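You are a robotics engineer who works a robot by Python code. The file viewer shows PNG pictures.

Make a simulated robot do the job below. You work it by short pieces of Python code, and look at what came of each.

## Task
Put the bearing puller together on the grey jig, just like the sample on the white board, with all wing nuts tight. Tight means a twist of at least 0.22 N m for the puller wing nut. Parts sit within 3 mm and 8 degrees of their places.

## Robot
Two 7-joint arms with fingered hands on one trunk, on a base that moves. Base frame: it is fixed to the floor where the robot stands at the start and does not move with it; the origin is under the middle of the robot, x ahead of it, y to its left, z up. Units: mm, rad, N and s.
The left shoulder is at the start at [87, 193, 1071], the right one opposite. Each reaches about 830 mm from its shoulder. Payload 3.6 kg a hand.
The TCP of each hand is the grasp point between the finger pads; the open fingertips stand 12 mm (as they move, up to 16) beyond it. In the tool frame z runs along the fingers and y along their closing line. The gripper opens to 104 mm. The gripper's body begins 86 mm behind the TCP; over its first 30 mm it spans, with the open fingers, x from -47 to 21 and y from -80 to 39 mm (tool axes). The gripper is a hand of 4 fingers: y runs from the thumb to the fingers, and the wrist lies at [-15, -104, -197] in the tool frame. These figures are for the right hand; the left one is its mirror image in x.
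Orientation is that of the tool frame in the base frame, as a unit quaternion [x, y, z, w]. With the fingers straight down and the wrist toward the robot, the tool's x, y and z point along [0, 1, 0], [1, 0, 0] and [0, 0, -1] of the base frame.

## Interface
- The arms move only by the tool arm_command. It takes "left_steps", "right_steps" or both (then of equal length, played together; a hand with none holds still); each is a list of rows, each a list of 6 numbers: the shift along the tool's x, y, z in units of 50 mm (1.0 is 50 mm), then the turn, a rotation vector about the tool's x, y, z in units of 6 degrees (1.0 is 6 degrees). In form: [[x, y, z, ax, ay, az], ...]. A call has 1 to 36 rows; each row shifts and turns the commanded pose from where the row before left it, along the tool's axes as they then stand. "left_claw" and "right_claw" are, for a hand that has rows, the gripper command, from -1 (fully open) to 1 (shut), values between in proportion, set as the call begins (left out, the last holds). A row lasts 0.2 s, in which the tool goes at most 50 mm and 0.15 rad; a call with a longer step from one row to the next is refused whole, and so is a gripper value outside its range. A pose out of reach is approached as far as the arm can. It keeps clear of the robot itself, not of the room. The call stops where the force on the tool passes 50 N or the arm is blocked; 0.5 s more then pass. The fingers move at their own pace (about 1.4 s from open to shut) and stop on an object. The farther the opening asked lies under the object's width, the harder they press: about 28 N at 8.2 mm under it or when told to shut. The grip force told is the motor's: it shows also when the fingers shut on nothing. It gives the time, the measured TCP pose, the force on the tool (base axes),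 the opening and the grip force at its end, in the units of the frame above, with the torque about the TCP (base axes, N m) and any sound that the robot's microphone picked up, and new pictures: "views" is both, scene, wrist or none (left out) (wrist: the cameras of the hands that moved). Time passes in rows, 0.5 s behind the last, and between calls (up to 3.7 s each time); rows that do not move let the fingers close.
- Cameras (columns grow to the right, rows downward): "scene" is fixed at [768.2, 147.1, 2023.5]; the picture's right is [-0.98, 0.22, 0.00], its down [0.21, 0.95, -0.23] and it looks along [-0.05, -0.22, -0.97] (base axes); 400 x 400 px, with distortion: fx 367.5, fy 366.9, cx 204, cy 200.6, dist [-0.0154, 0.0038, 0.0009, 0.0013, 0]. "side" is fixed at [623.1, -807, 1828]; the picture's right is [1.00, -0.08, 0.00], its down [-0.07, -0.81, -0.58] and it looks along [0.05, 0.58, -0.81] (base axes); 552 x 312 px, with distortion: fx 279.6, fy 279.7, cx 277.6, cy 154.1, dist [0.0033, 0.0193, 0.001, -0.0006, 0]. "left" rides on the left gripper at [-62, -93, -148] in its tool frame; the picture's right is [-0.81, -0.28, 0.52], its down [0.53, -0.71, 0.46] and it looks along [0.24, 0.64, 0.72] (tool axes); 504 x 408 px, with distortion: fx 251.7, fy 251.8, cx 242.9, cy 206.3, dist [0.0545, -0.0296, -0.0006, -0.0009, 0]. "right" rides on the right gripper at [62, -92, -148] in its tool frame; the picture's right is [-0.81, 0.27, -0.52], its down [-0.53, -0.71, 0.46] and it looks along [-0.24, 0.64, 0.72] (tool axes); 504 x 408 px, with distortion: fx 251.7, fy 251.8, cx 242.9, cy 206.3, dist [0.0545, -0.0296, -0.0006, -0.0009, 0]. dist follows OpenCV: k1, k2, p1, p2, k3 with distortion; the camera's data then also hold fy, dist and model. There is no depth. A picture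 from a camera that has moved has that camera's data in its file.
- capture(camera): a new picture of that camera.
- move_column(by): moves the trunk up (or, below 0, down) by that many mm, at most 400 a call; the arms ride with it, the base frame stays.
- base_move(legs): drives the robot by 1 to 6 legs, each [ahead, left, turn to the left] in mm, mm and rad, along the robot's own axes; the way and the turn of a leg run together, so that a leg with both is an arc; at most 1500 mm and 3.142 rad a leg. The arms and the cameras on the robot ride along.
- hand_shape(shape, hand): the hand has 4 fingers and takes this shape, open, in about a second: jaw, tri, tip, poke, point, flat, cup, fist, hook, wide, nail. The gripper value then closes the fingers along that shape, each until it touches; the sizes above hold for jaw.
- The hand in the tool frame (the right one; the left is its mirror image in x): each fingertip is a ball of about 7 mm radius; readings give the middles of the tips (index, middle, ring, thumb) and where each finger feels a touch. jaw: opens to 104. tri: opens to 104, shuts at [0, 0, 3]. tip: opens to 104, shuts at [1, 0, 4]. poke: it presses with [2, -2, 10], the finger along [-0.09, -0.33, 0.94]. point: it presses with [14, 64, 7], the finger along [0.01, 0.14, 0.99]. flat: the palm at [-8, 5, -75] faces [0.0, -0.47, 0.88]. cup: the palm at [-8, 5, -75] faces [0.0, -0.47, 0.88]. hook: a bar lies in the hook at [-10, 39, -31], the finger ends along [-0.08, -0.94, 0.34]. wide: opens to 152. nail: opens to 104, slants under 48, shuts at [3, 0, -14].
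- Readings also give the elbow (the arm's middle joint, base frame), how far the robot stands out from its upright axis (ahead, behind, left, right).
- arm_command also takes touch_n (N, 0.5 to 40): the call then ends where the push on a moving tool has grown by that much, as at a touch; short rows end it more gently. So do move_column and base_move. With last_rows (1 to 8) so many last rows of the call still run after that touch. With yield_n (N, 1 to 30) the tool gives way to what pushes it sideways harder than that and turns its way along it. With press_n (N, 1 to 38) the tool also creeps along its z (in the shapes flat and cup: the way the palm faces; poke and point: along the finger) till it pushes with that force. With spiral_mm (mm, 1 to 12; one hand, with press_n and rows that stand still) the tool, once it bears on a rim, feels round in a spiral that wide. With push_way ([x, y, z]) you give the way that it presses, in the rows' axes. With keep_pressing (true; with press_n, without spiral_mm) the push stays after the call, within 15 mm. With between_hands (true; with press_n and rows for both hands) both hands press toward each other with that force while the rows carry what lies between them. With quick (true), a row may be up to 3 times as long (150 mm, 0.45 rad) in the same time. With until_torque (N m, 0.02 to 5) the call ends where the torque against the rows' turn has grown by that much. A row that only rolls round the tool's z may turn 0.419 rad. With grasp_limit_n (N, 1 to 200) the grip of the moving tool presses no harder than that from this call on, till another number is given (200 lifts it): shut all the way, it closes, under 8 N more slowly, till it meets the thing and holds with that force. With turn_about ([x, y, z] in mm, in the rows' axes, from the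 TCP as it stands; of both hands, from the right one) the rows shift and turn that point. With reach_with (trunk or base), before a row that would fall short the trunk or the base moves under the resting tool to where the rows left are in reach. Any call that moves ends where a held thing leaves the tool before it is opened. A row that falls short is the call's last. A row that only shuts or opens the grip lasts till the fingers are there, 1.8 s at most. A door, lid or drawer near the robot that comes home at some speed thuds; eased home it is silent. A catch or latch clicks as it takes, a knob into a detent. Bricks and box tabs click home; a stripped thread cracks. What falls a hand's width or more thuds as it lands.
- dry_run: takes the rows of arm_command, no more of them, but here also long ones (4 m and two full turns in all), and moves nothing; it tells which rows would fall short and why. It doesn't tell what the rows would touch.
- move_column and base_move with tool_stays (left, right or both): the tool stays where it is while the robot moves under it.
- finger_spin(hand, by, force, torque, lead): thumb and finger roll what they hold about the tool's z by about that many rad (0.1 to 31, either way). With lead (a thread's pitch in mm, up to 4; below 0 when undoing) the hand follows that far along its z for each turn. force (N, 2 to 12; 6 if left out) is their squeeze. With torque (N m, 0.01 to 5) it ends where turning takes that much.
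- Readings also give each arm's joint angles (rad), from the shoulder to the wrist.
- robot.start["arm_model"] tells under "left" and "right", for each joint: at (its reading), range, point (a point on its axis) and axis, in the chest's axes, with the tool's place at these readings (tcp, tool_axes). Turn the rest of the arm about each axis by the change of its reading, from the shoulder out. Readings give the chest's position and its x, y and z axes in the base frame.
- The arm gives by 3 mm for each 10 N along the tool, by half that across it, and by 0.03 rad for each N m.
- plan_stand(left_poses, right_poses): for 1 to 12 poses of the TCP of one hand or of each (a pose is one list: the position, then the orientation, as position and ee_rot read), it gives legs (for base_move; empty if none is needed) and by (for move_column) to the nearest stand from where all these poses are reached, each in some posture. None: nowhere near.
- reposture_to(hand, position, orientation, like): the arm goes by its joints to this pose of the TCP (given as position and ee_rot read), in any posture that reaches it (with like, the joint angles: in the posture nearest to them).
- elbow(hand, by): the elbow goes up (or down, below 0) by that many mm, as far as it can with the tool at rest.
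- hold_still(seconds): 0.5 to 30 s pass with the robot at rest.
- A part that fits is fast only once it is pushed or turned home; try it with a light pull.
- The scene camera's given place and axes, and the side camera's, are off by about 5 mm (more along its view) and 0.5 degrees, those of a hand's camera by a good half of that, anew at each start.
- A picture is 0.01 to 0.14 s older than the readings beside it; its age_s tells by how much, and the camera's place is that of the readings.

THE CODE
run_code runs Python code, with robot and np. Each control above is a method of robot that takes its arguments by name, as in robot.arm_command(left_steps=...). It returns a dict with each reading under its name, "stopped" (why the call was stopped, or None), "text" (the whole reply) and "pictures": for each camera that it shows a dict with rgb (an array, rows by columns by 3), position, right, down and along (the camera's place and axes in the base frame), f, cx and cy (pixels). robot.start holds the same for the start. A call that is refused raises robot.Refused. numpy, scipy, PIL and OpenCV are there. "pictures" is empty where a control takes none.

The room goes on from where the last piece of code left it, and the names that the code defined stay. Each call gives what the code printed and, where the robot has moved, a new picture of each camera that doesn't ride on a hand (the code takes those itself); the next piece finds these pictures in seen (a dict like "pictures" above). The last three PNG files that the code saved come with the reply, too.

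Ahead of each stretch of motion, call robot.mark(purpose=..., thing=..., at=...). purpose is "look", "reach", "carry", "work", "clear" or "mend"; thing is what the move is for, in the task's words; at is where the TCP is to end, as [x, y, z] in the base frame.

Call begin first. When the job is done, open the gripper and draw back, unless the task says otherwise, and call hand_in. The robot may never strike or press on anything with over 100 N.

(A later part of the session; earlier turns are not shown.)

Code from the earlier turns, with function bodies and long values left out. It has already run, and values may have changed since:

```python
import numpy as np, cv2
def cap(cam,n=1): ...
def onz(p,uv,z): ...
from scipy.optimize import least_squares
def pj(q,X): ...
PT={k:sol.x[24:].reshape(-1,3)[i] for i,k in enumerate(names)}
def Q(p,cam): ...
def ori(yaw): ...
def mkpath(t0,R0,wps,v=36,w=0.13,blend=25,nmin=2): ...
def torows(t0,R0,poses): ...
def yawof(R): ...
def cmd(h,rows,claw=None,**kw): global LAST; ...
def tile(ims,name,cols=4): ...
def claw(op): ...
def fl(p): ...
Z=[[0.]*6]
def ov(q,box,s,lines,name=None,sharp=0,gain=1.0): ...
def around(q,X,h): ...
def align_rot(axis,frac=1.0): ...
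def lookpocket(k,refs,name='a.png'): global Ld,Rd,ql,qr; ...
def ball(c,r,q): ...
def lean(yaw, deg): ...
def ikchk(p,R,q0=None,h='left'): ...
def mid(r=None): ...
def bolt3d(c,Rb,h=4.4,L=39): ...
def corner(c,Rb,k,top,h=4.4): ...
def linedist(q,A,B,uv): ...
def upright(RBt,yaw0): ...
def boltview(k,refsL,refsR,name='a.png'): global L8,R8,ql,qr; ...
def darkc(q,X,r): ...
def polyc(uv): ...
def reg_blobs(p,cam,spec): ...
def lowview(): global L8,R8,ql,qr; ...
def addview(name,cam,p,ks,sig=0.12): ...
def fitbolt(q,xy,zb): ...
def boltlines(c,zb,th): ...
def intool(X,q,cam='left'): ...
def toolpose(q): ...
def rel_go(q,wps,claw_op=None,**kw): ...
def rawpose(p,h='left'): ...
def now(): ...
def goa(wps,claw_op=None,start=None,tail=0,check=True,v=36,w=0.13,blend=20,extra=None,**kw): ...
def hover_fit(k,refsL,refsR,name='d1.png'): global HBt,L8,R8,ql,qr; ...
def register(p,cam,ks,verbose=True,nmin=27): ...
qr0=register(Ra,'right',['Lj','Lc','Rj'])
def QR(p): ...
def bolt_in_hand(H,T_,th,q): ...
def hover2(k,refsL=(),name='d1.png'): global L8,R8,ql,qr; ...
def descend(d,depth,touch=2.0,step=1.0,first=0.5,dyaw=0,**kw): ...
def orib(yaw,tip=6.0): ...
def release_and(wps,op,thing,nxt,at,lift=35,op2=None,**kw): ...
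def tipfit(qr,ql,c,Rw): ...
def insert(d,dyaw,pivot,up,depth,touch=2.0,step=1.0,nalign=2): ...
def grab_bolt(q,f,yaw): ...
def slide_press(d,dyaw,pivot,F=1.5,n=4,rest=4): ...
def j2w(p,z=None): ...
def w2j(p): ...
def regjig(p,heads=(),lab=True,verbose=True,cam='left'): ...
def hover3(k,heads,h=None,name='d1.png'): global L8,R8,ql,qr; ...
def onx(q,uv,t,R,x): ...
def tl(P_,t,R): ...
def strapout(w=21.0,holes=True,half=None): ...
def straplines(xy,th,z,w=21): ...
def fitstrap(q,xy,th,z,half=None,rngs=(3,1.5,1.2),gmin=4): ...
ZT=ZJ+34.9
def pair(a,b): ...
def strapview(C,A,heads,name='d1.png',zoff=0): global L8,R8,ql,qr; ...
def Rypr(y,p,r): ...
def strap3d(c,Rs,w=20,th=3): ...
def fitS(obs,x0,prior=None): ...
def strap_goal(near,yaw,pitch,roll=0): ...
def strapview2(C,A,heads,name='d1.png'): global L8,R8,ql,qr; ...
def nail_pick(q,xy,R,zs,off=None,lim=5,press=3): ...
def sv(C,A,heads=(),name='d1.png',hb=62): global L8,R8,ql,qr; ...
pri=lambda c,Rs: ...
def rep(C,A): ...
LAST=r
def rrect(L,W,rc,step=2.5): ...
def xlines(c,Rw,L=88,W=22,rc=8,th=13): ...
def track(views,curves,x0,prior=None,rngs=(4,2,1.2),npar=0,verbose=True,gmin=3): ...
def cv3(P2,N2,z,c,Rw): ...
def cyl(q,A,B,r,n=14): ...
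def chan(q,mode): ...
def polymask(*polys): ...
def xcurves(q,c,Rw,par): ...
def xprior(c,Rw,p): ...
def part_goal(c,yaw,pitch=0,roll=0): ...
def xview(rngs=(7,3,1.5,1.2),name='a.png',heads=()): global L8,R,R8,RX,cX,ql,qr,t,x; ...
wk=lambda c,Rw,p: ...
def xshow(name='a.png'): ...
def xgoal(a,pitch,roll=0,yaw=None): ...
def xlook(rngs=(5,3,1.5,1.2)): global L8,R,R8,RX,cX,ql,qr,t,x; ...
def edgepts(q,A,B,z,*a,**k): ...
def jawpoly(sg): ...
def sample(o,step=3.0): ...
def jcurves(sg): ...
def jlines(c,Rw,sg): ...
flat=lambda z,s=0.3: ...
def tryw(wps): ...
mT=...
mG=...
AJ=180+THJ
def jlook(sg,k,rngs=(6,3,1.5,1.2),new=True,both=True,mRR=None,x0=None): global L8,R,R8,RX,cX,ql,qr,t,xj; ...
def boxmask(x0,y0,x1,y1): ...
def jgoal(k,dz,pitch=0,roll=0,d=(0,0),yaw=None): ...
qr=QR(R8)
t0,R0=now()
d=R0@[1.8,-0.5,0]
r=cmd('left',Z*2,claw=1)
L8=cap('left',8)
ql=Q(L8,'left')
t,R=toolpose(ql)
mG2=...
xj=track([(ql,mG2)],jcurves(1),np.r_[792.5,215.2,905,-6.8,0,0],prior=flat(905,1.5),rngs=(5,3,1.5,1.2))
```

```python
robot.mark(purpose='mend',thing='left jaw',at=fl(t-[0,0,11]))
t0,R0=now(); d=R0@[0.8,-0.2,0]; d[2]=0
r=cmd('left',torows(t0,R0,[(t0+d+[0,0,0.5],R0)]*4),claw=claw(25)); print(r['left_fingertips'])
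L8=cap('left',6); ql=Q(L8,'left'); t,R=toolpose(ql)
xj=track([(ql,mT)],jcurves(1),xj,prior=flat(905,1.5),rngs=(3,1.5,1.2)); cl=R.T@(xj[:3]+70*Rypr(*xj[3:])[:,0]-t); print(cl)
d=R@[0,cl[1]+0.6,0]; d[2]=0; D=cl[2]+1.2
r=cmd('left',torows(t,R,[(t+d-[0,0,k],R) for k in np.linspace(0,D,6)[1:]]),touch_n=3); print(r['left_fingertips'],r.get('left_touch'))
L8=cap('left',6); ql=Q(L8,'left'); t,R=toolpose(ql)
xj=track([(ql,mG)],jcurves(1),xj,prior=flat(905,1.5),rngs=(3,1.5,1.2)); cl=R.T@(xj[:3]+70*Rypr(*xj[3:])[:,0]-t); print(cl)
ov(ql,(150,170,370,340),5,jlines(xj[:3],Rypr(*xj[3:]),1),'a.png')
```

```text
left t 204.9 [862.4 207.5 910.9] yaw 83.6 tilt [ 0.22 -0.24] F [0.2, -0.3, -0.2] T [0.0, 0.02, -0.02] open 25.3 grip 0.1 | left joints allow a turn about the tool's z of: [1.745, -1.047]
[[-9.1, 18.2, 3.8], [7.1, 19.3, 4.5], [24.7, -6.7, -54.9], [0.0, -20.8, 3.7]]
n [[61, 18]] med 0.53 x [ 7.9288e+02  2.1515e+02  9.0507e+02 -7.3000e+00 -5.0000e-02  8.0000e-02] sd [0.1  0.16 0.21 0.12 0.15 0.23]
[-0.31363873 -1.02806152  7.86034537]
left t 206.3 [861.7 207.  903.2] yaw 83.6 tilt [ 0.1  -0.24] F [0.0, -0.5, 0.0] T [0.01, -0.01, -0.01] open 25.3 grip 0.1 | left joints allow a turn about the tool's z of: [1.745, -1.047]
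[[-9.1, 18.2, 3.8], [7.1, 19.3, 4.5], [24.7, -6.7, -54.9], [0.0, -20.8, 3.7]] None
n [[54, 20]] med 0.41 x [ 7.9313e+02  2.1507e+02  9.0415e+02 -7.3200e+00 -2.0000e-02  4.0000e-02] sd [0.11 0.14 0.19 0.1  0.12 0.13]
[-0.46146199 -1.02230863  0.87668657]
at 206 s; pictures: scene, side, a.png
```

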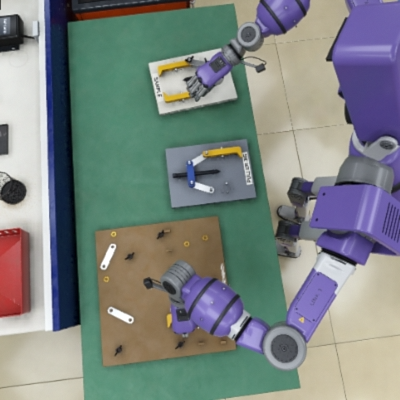

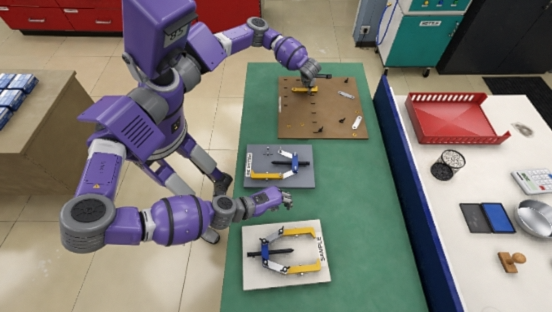

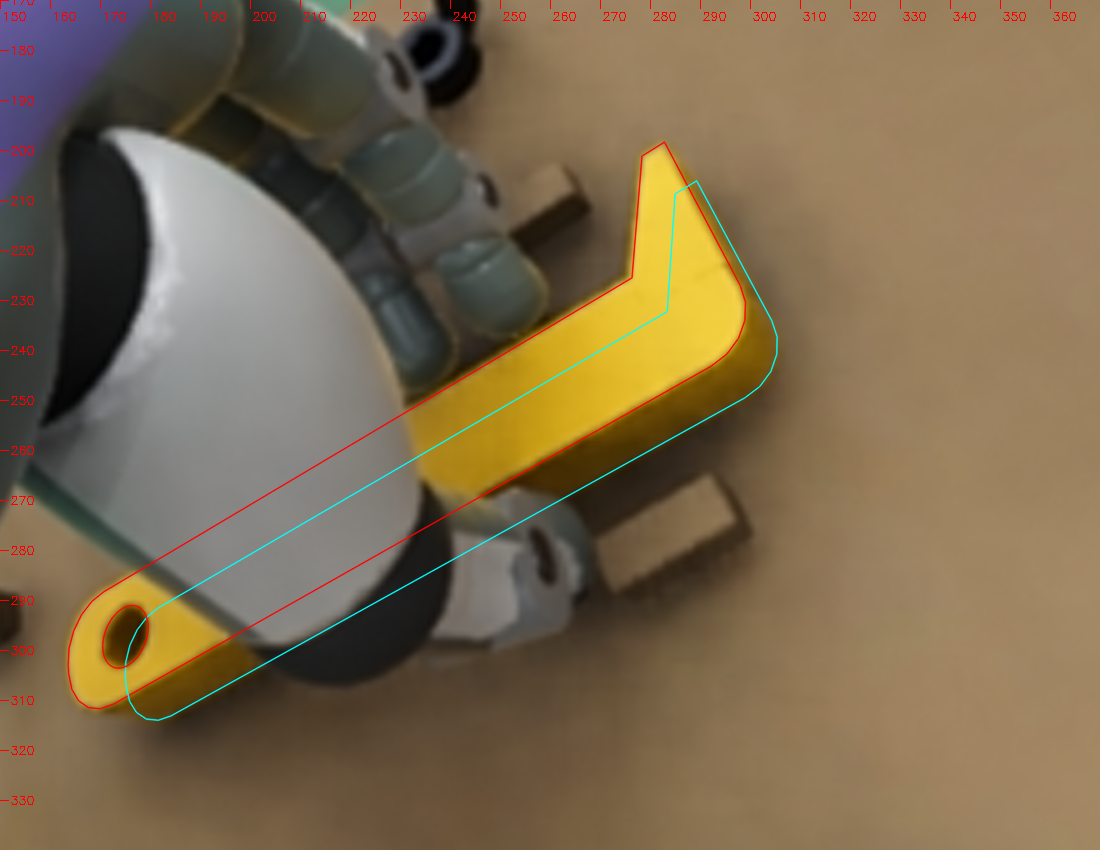

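```python
robot.mark(purpose='reach',thing='left jaw',at=fl(t-[0,0,2]))
r=cmd('left',torows(t,R,[(t-[0,0,1.8],R)])+Z,claw=1); print(r['left_fingertips'],r.get('left_touch'))
L8=cap('left',8); ql=Q(L8,'left'); t,R=toolpose(ql)
xj=track([(ql,mG)],jcurves(1),xj,prior=flat(904.5,1.5),rngs=(4,2,1.2)); cX=R.T@(xj[:3]-t); RX=R.T@Rypr(*xj[3:]); print(cX)
assert r['left_finger_force']>20 and cX[2]<1
pg,Rg=part_goal([*PT['Lj'][:2],ZT+13+15],AJ,4.5); print(pg)
robot.mark(purpose='carry',thing='left jaw',at=fl(pg-[0,0,45]))
pre=[(t+[0,0,5],R),(t+[0,0,15],R)]
poses=pre+mkpath(pre[-1][0],R,[(t+[5,-5,55],R),(np.array([875,120,970.]),ori(15)),(np.array([780,-30,976.]),ori(-60)),(pg+[0,0,18],Rg),(pg,Rg)],v=42,w=0.142,blend=25)
rows=torows(t,R,poses); x_=robot.dry_run(left_steps=rows); print(len(rows),x_['text'][:200])
assert 'every row' in x_['text']
r=cmd('left',rows); print(r['left_fingertips'],r.get('left_touch'))
jlook(1,'Lj',both=False)
```

```text
left t 207.1 [861.7 207.9 902.8] yaw 83.6 tilt [ 0.22 -0.24] F [-0.1, 1.4, 2.8] T [0.03, -0.03, -0.01] open 12.3 grip 24.1 | left joints allow a turn about the tool's z of: [1.745, -1.047]
[[-8.6, 12.0, 4.9], [8.3, 13.3, 4.2], [24.7, -6.7, -54.9], [-0.2, -18.9, 3.9]] [[-7.8, 9.2, 6.4], [7.9, 6.8, 3.5], None, [0.4, -12.9, 2.9]]
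n [[56, 20]] med 0.39 x [ 7.9239e+02  2.1359e+02  9.0507e+02 -7.4600e+00 -2.0000e-02  5.0000e-02] sd [0.11 0.14 0.19 0.1  0.12 0.15]
[69.77322102 -1.17579722 -1.02523644]
[ 622.85240398 -143.54433875  954.04154879]
27 every row is in reach
left fingertips at the last pose, as now bent (base frame): [[612.0, -154.0, 945.0], [629.0, -156.0, 948.0], [643.0, -138.0, 1008.0], [623.0, -124.0, 947.0]]
left t 213.0 [ 620.5 -144.9  951.1] yaw -94.5 tilt [ 4.34 -0.28] F [0.5, 0.5, -2.3] T [-0.01, 0.03, 0.03] open 11.8 grip 27.7 | left joints allow a turn about the tool's z of: [3.84, 0.0]
[[-5.5, 13.3, 4.0], [15.8, 11.0, 4.1], [24.8, -3.6, -65.8], [1.3, -15.3, 2.7]] [[-5.4, 8.6, 4.1], [15.1, 6.9, 4.4], None, [1.8, -10.7, 2.6]]
reg ['far20', 'left40', 'near40', 'right15', 'l140', 'l28', 'l340', 'l48'] [ 0.12  0.05 -0.93] [-0.01 -0.02  0.07] rms 0.34
n [[16, 11]] med 0.94 x [ 6.8998e+02 -1.5162e+02  9.5753e+02  1.7157e+02  3.5400e+00  8.0000e-02] sd [0.42 0.37 0.54 0.44 0.8  2.16]
hole bottom - tip [-1.5 -4.2 12.2] in tool [70.2  2.4 -0.9] tilt in hand [-0.8 -0.5]
at 213 s; pictures: scene, side, a.png
```

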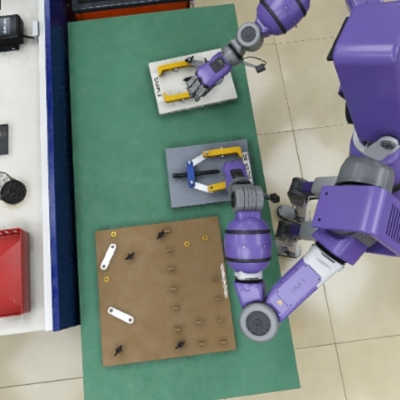

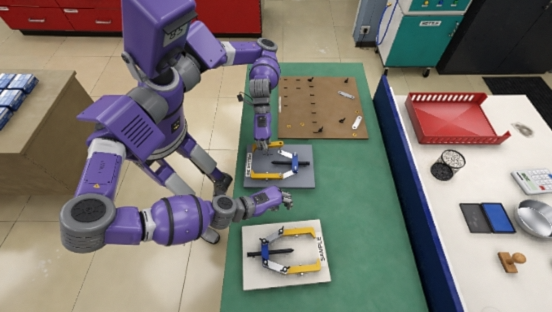

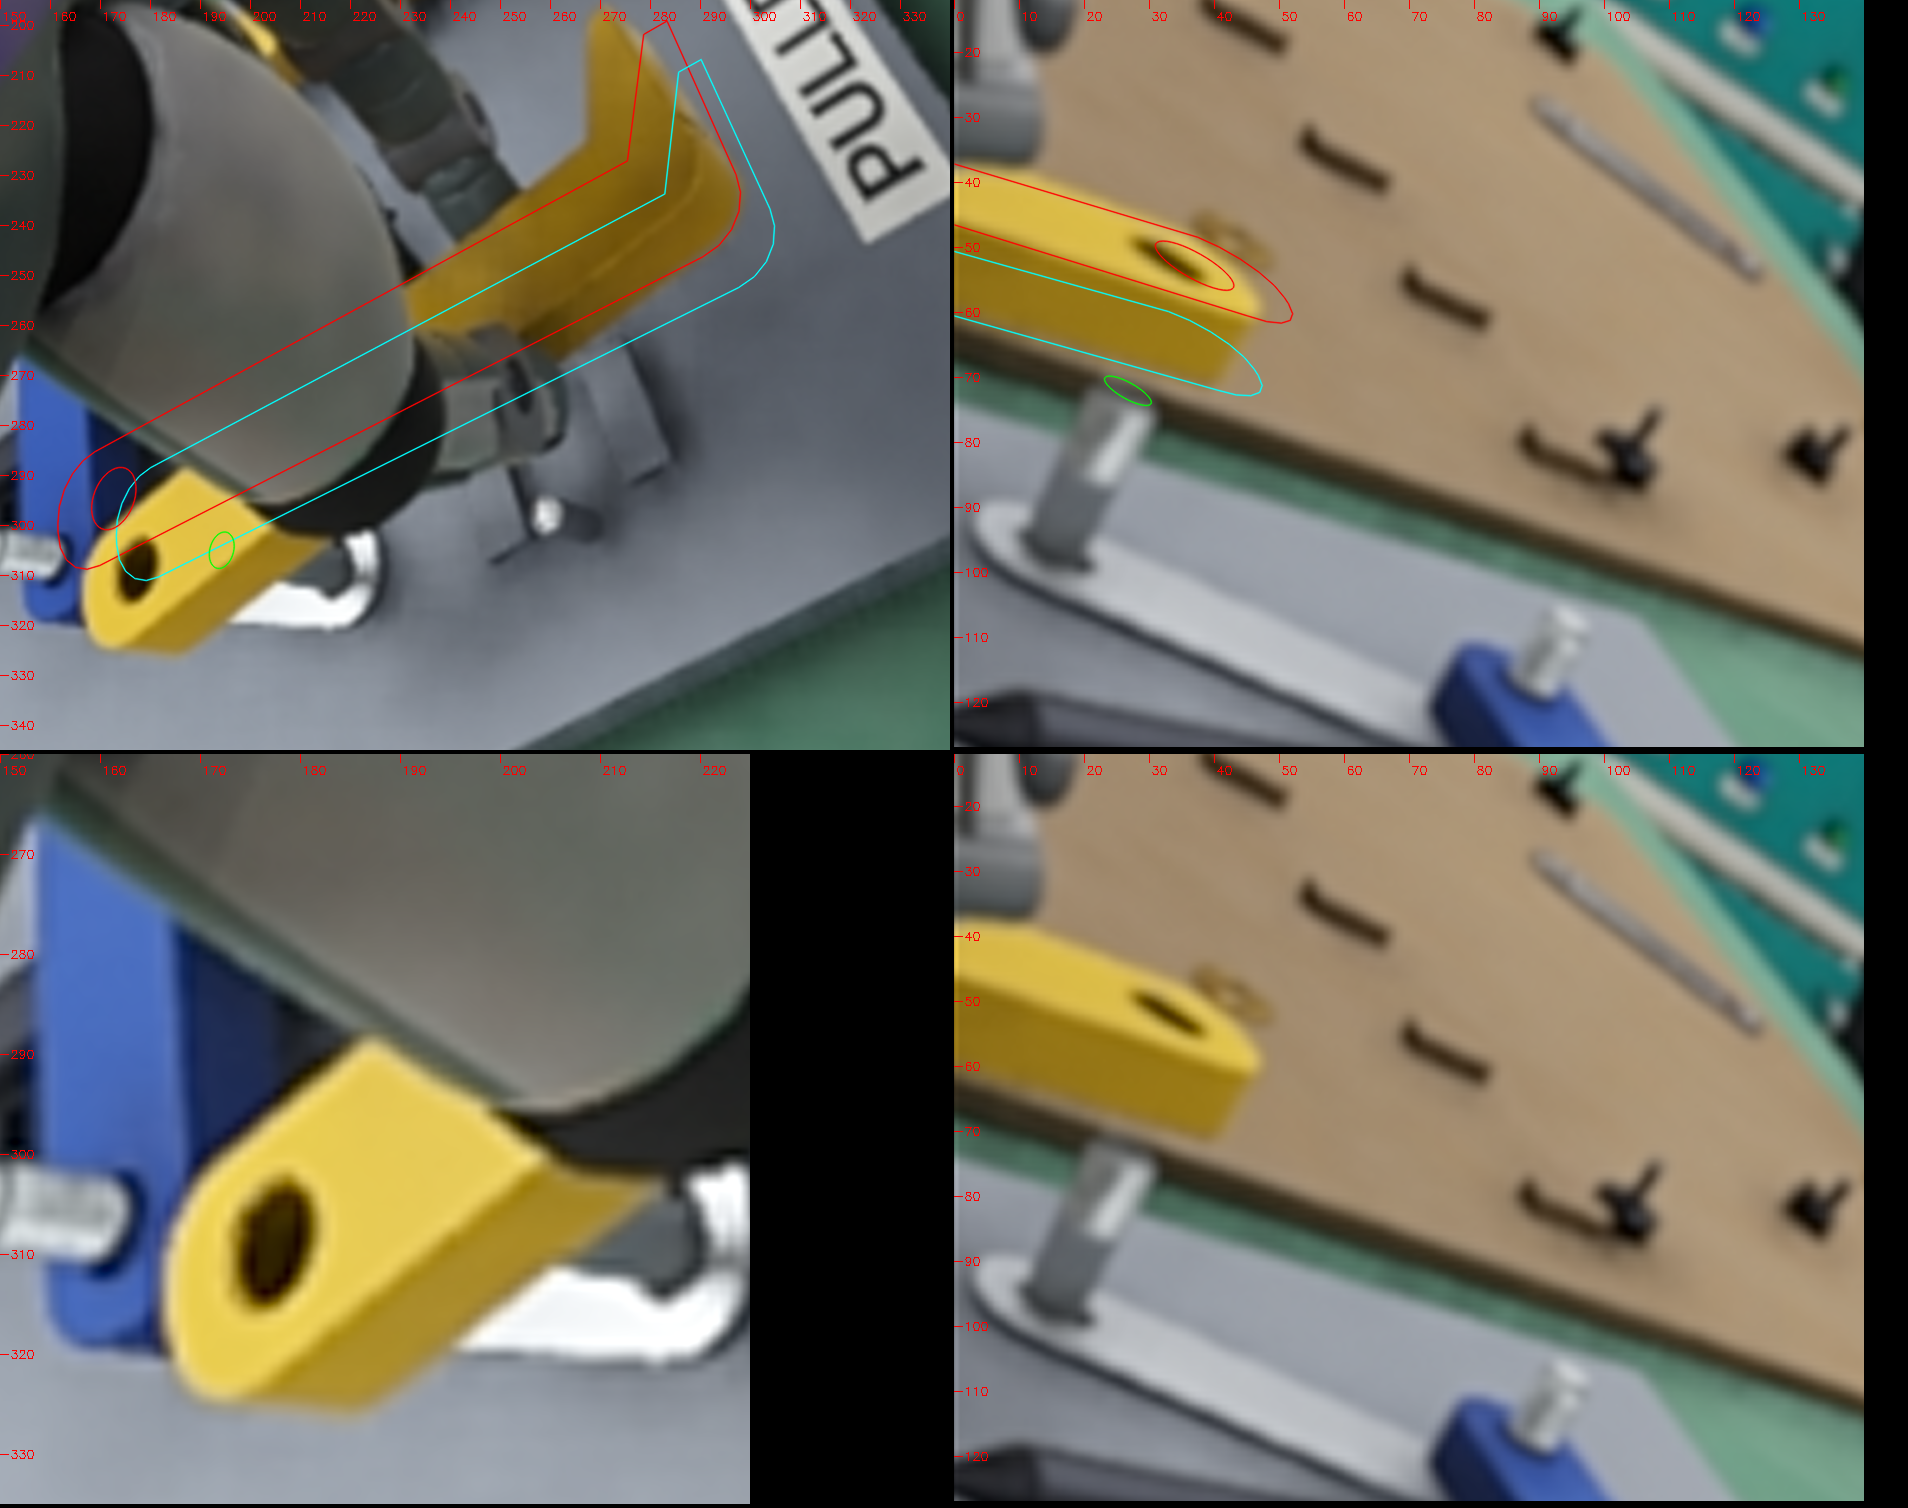

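```python
def f_(x_):
    c=x_[:3]; Rw=Rypr(*x_[3:],0)
    return np.r_[pj(ql,c)[0]-[177.3,308.8],pj(qr,c)[0]-[33,52],pj(ql,c+Rw@[110,27.25,0])[0]-[270,197.7],pj(ql,c+Rw@[98.7,9.25,0])[0]-[267.5,223]]
s_=least_squares(f_,[690,-145,955,180,0]); print(s_.x,s_.fun.round(1))
def jcurves(sg,bottom=True):
    P2,N2=sample(jawpoly(sg)); a=np.arange(20)*np.pi/10; N=np.c_[np.cos(a),np.sin(a)]
    def cur_(q,c,Rw,par):
        v=Rw.T@(q['position']-c); face=((v[:2]-P2)*N2).sum(1)>0   # side faces the camera: its lower edge is the outline
        zz=np.where(face,-13.,0); P=np.c_[P2,zz]@Rw.T+c; O=cv3(P2,N2,0,c,Rw)[1]
        return [(P,O,-1,'ye',1.0),(*cv3(N*4.75,N,0,c,Rw),1,'r',1.0)]
    return cur_
jlook(1,'Lj',rngs=(3,1.5,1.2),new=False,mRR=boxmask(14,35,55,75),x0=np.r_[s_.x,0]); print(LAST['left_joint angles'])
```

```text
[ 6.93032807e+02 -1.42238011e+02  9.52085379e+02  1.80748082e+02
  2.18888390e-01] [-0.2 -0.3 -0.3  0.  -0.6 -0.   0.4  0.3]
n [[52, 20], [23, 19]] med 0.53 x [ 6.9288e+02 -1.4178e+02  9.5240e+02  1.8137e+02  6.6000e-01 -6.4000e-01] sd [0.08 0.1  0.09 0.21 0.31 0.71]
hole bottom - tip [0.8 6.  7.1] in tool [71.9 -7.7  4.4] tilt in hand [-3.7  1. ]
[1.134, 1.094, -0.878, 2.484, 1.114, -1.154, 0.119]
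at 213 s; pictures: a.png
```

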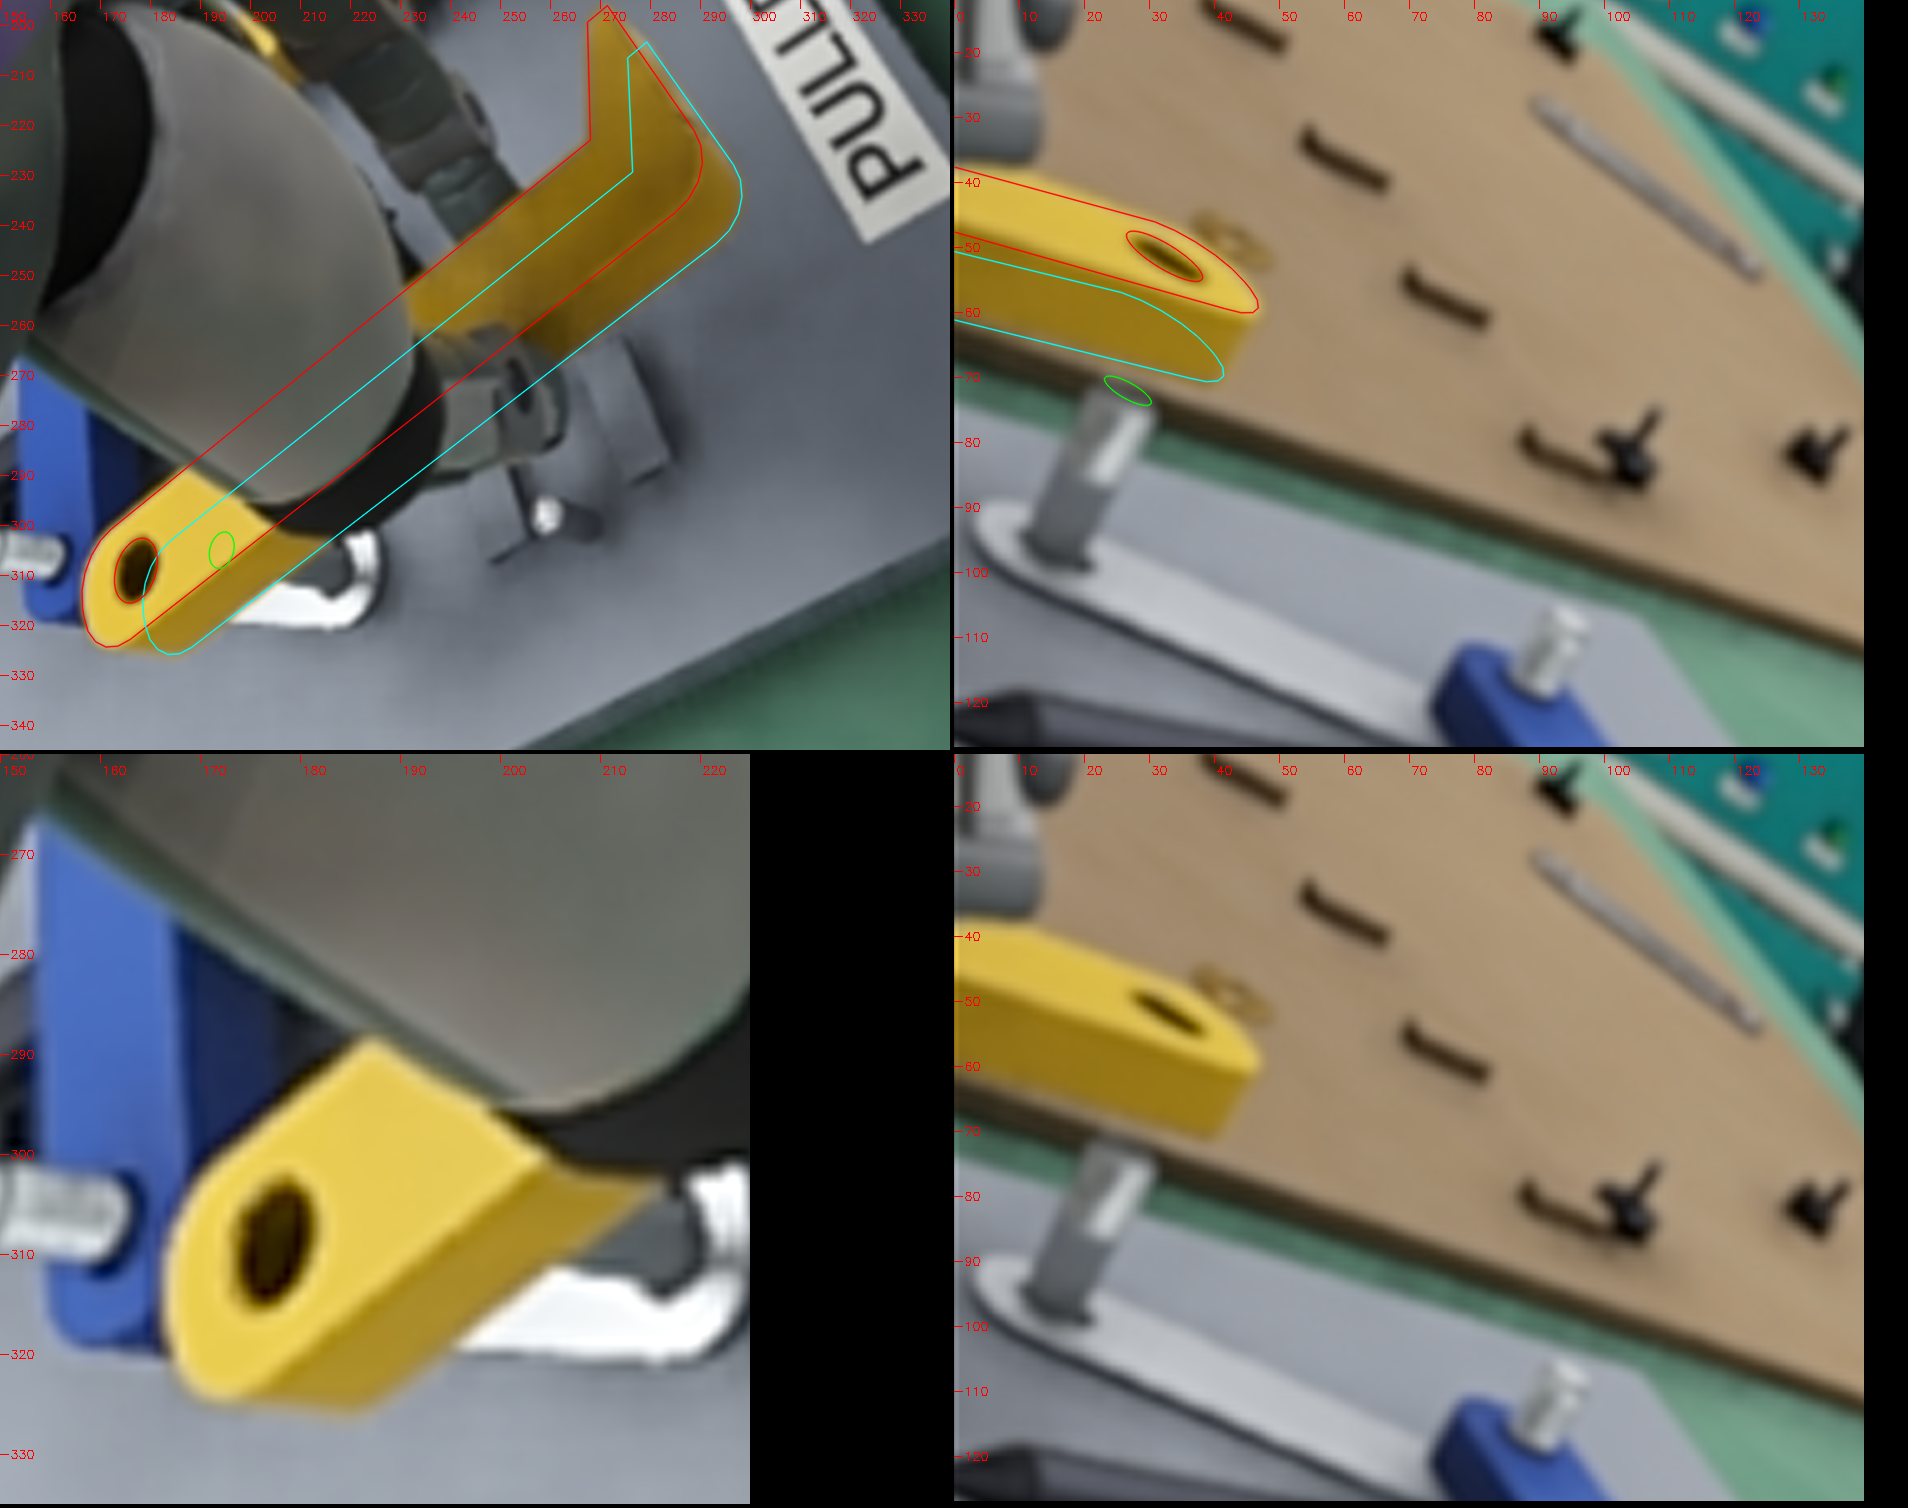

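```python
P=[jgoal('Lj',6.8,0.6,-0.3,(0.3,4.0),179.2),jgoal('Lj',5.8,0.6,0,(-0.2,1.5),176.3),jgoal('Lj',4.5,0.6,0,(-0.5,0)),jgoal('Lj',4,0.6,0,(-0.5,0))]
rows=torows(t,R,P); print(robot.dry_run(left_steps=rows+torows(*P[-1],[(P[-1][0]-[0,0,36],P[-1][1])]))['text'][:120])
r=cmd('left',rows); print(r['left_fingertips'],r.get('left_touch'))
jlook(1,'Lj',rngs=(5,3,1.5,1.2),mRR=boxmask(12,42,55,80))
```

```text
every row is in reach
left fingertips at the last pose, as now bent (base frame): [[613.0, -152.0, 908.0], [633.0, -154.
left t 214.3 [ 619.  -140.6  949.6] yaw -101.3 tilt [ 3.9 -1.3] F [0.4, -0.1, -2.1] T [-0.01, 0.05, 0.03] open 8.8 grip 28.0 | left joints allow a turn about the tool's z of: [3.665, -0.175]
[[-6.4, 8.8, 3.2], [4.1, 16.0, 5.4], [24.8, -3.6, -65.8], [10.3, -12.8, 1.6]] [[-4.3, 7.4, 2.8], [3.2, 12.0, 3.8], None, [6.9, -8.6, 2.4]]
reg ['far18', 'left32', 'near40', 'right11', 'l140', 'l28', 'l340', 'l48'] [ 0.19  0.47 -0.95] [-0.06 -0.01  0.02] rms 0.28
n [[13, 8], [7, 0]] med 0.87 x [ 691.56 -146.13  950.94  169.23   -2.73    9.7 ] sd [0.32 0.2  0.23 0.66 1.15 1.76]
hole bottom - tip [-1.7 -0.6  5.8] in tool [71.7 -7.8  2.9] tilt in hand [-6.8 -9.1]
at 214 s; pictures: scene, side, a.png
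```

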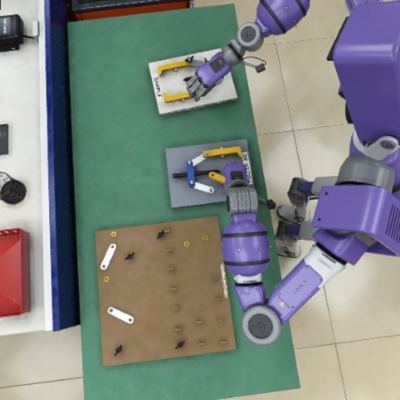

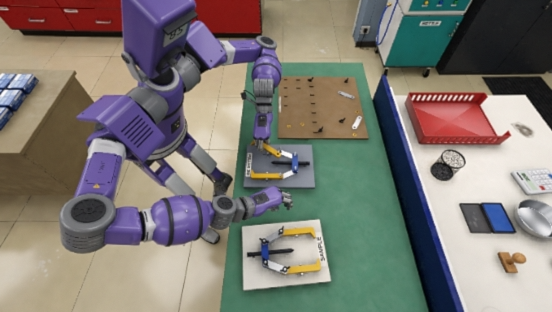

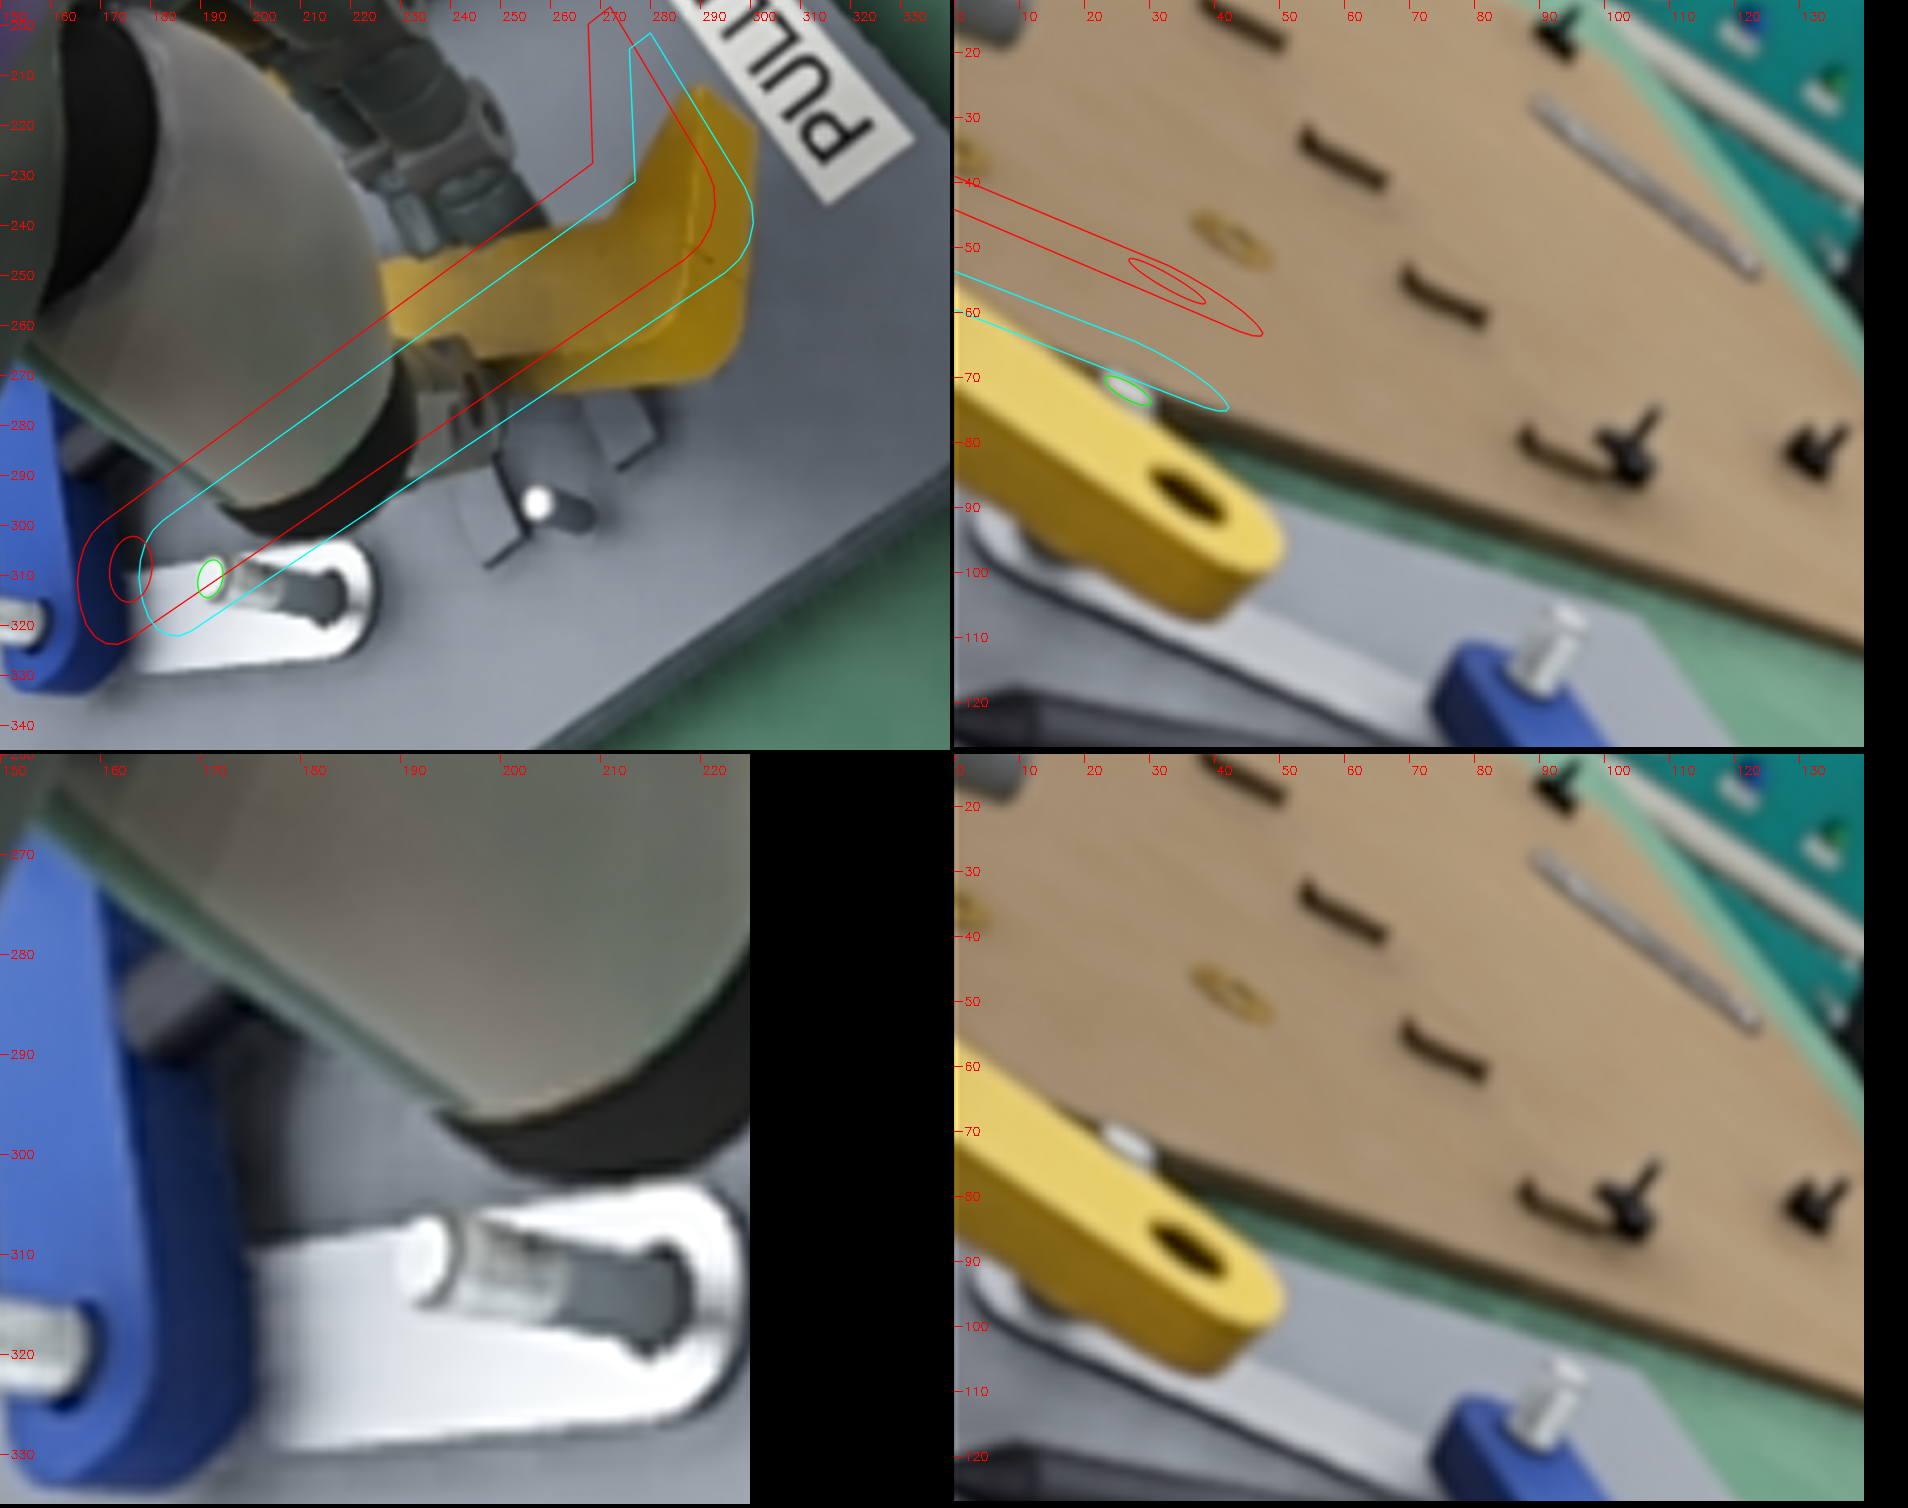

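```python
def f_(x_):
    c=x_[:3]; Rw=Rypr(*x_[3:])
    return np.r_[pj(qr,c)[0]-[36,88],pj(ql,c+Rw@[110,27.25,0])[0]-[288.5,213],pj(ql,c+Rw@[98.7,9.25,0])[0]-[271,239],pj(ql,c+Rw@[110,27.25,-13])[0]-[299.5,220],
      (R.T@(c+Rw@[70,0,-4]-t)-[2,0,3])/[6,2,2]]
s_=least_squares(f_,[680,-175,945,145,0,0]); print(s_.x.round(1),s_.fun.round(1))
mG3=polymask([(0,0),(200,140),(262,205),(262,238),(228,246),(230,262),(250,262),(252,295),(215,308),(190,300),(150,265),(0,265)])
xj=track([(ql,mG3),(qr,boxmask(1,50,60,115))],jcurves(1),s_.x,rngs=(4,2,1.2)); c=xj[:3]; Rw=Rypr(*xj[3:]); ls=jlines(c,Rw,1)
tile([ov(ql,(150,195,340,345),5,ls,gain=1.1),ov(qr,(0,10,140,125),6.5,ls,gain=1.2,sharp=.6)],'a.png',2)
for nm,tp in zip(('index','middle','thumb'),np.array(LAST['left_fingertips'])[[0,1,3]]): print(nm,(Rw.T@(t+R@tp-c)).round(1))
for nm,tp in zip(('index','middle','thumb'),[LAST['left_touch'][i] for i in (0,1,3)]): print(nm,(Rw.T@(t+R@np.array(tp)-c)).round(1))
print('bolt tip in part',(Rw.T@(np.r_[PT['Lj'][:2],ZT]-c)).round(1))
```

```text
[ 675.9 -187.7  942.6  138.3   -7.4   -2.4] [-0.1  0.2  0.1 -0.4  0.6  0.2 -0.6  0.4  0.4  0.2 -0.8]
n [[43, 0], [26, 20]] med 0.59 x [ 678.43 -184.3   940.88  141.39   -7.92   -6.44] sd [0.31 0.39 0.27 0.36 0.19 0.67]
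index [75.  13.1 -4.6]
middle [62.1 14.6 -4. ]
thumb [ 70.6 -13.9  -4.4]
index [73.9 10.8 -4.1]
middle [65.1 11.4 -3.3]
thumb [71.5 -8.5 -4.9]
bolt tip in part [ 10.8 -35.9 -14.2]
at 214 s; pictures: a.png
```

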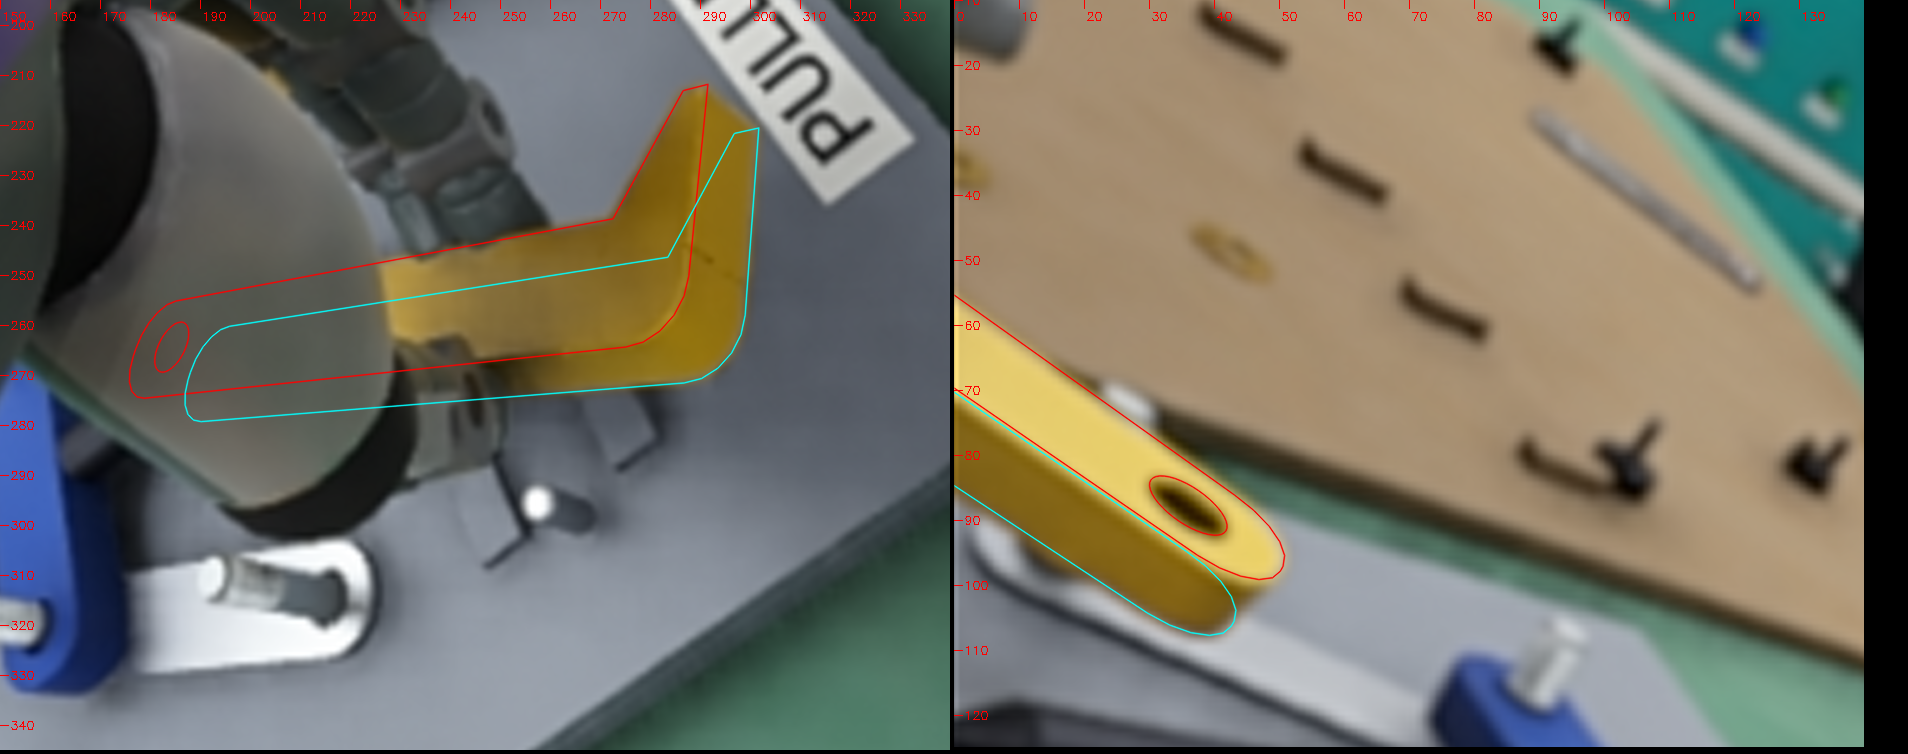

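```python
cX=R.T@(xj[:3]-t); RX=R.T@Rypr(*xj[3:])
for yaw in (174.5,165,155,145):
    g1=jgoal('Lj',8,0,0,yaw=yaw); g2=jgoal('Lj',-24,0,0,yaw=yaw)
    x_=robot.dry_run(left_steps=torows(t,R,[(t+[0,0,15],R),g1,g2])); print(yaw,g1[0].round(0),round(yawof(g1[1]),1),np.degrees(g1[1][:2,2]).round(1),x_['text'].split('\n')[0][:400])
print(LAST['chest_position'] if 'chest_position' in LAST else [ (k,LAST[k]) for k in LAST if 'chest' in k or 'trunk' in k])
print(qr0['position'])
```

```text
174.5 [ 618. -143.  951.] -68.1 [11.2 -6. ] left hand would fall short: row 2, 3 (row 2: joint 4 at its end (1 is at the shoulder); short by 10.0 mm and 0.489 rad; the last pose is in reach with the trunk moved by 50.0 mm; with reach_with the robot looks for a place from which the rows are in reach)
165 [ 620. -130.  951.] -77.6 [10.  -7.7] left hand would fall short: row 2, 3 (row 2: joint 4 at its end (1 is at the shoulder); short by 13.0 mm and 0.349 rad; the last pose is in reach with the trunk moved by 50.0 mm; with reach_with the robot looks for a place from which the rows are in reach)
155 [ 624. -118.  951.] -87.6 [ 8.5 -9.3] left hand would fall short: row 2, 3 (row 2: joint 4 at its end (1 is at the shoulder); short by 18.0 mm and 0.209 rad; the last pose is in reach with the trunk moved by 50.0 mm; with reach_with the robot looks for a place from which the rows are in reach)
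145 [ 630. -107.  951.] -97.6 [  6.8 -10.7] left hand would fall short: row 2 (row 2: joint 4 at its end (1 is at the shoulder); short by 10.0 mm and 0.052 rad; another posture of the arm reaches the last pose; with reach_with the robot looks for a place from which the rows are in reach)
[('trunk travel left (down, up)', [-437.0, 99.0]), ('chest position', [300.4, -76.7, 1217.1]), ('chest axes', [[0.7736, -0.4786, -0.4154], [0.5261, 0.8504, 0.0], [0.3533, -0.2185, 0.9097]])]
[ 502.2558053  -414.40652106 1086.83168249]
at 214 s; pictures: scene, side
```

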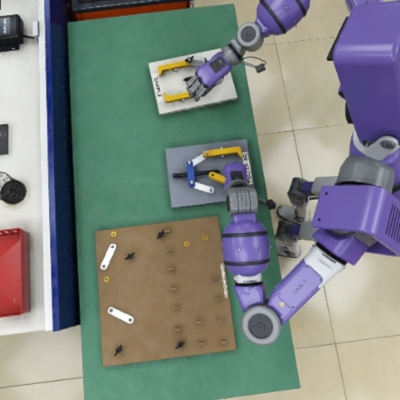

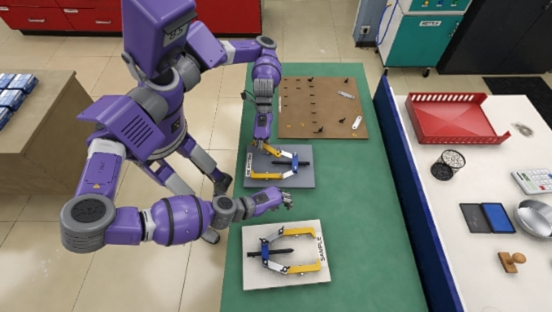

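```python
robot.mark(purpose='mend',thing='left jaw',at=fl(t+[0,0,14]))
r=cmd('left',torows(t,R,[(t+[0,0,7],R),(t+[0,0,14],R)])); print(r['left_fingertips'],r.get('left_touch'))
r=cmd('left',Z,grasp_limit_n=16); print(r['left_fingertips'],r.get('left_touch'))
L8=cap('left',8); R8=cap('right',12); ql=regjig(L8,()); qr=QR(R8); t,R=toolpose(ql)
ls=jlines(t+R@cX,R@RX,1)
tile([ov(ql,(150,195,340,345),5,ls,gain=1.1),ov(qr,(0,0,140,125),6.5,ls,gain=1.2,sharp=.6)],'a.png',2)
```

```text
left t 215.2 [ 620.7 -140.2  960.5] yaw -101.3 tilt [ 3.9 -1.3] F [-0.6, -0.1, -2.1] T [-0.02, 0.01, 0.01] open 10.3 grip 27.8 | left joints allow a turn about the tool's z of: [3.665, 0.0]
[[-3.6, 13.7, 3.7], [9.8, 6.4, 0.7], [24.8, -3.6, -65.8], [-12.6, -15.2, 2.1]] [[-6.4, 11.8, 4.3], [5.3, 2.2, 3.7], None, [-9.5, -9.9, 2.7]]
left t 215.9 [ 620.6 -140.3  960.9] yaw -101.3 tilt [ 3.9 -1.3] F [0.1, 0.2, -2.6] T [0.0, 0.01, 0.0] open 11.0 grip 17.4 | left joints allow a turn about the tool's z of: [3.665, 0.0]
[[-8.7, 13.3, 4.6], [9.1, 14.4, 4.2], [24.8, -3.6, -65.8], [4.7, -12.9, 2.3]] [[-7.5, 8.8, 3.3], [7.5, 12.3, 12.1], None, [2.8, -7.8, 2.6]]
reg ['far21', 'left33', 'near40', 'right12', 'l140', 'l28', 'l340', 'l48'] [1.24 0.56 1.01] [-0.16  0.    0.05] rms 0.31
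at 216 s; pictures: scene, side, a.png
```

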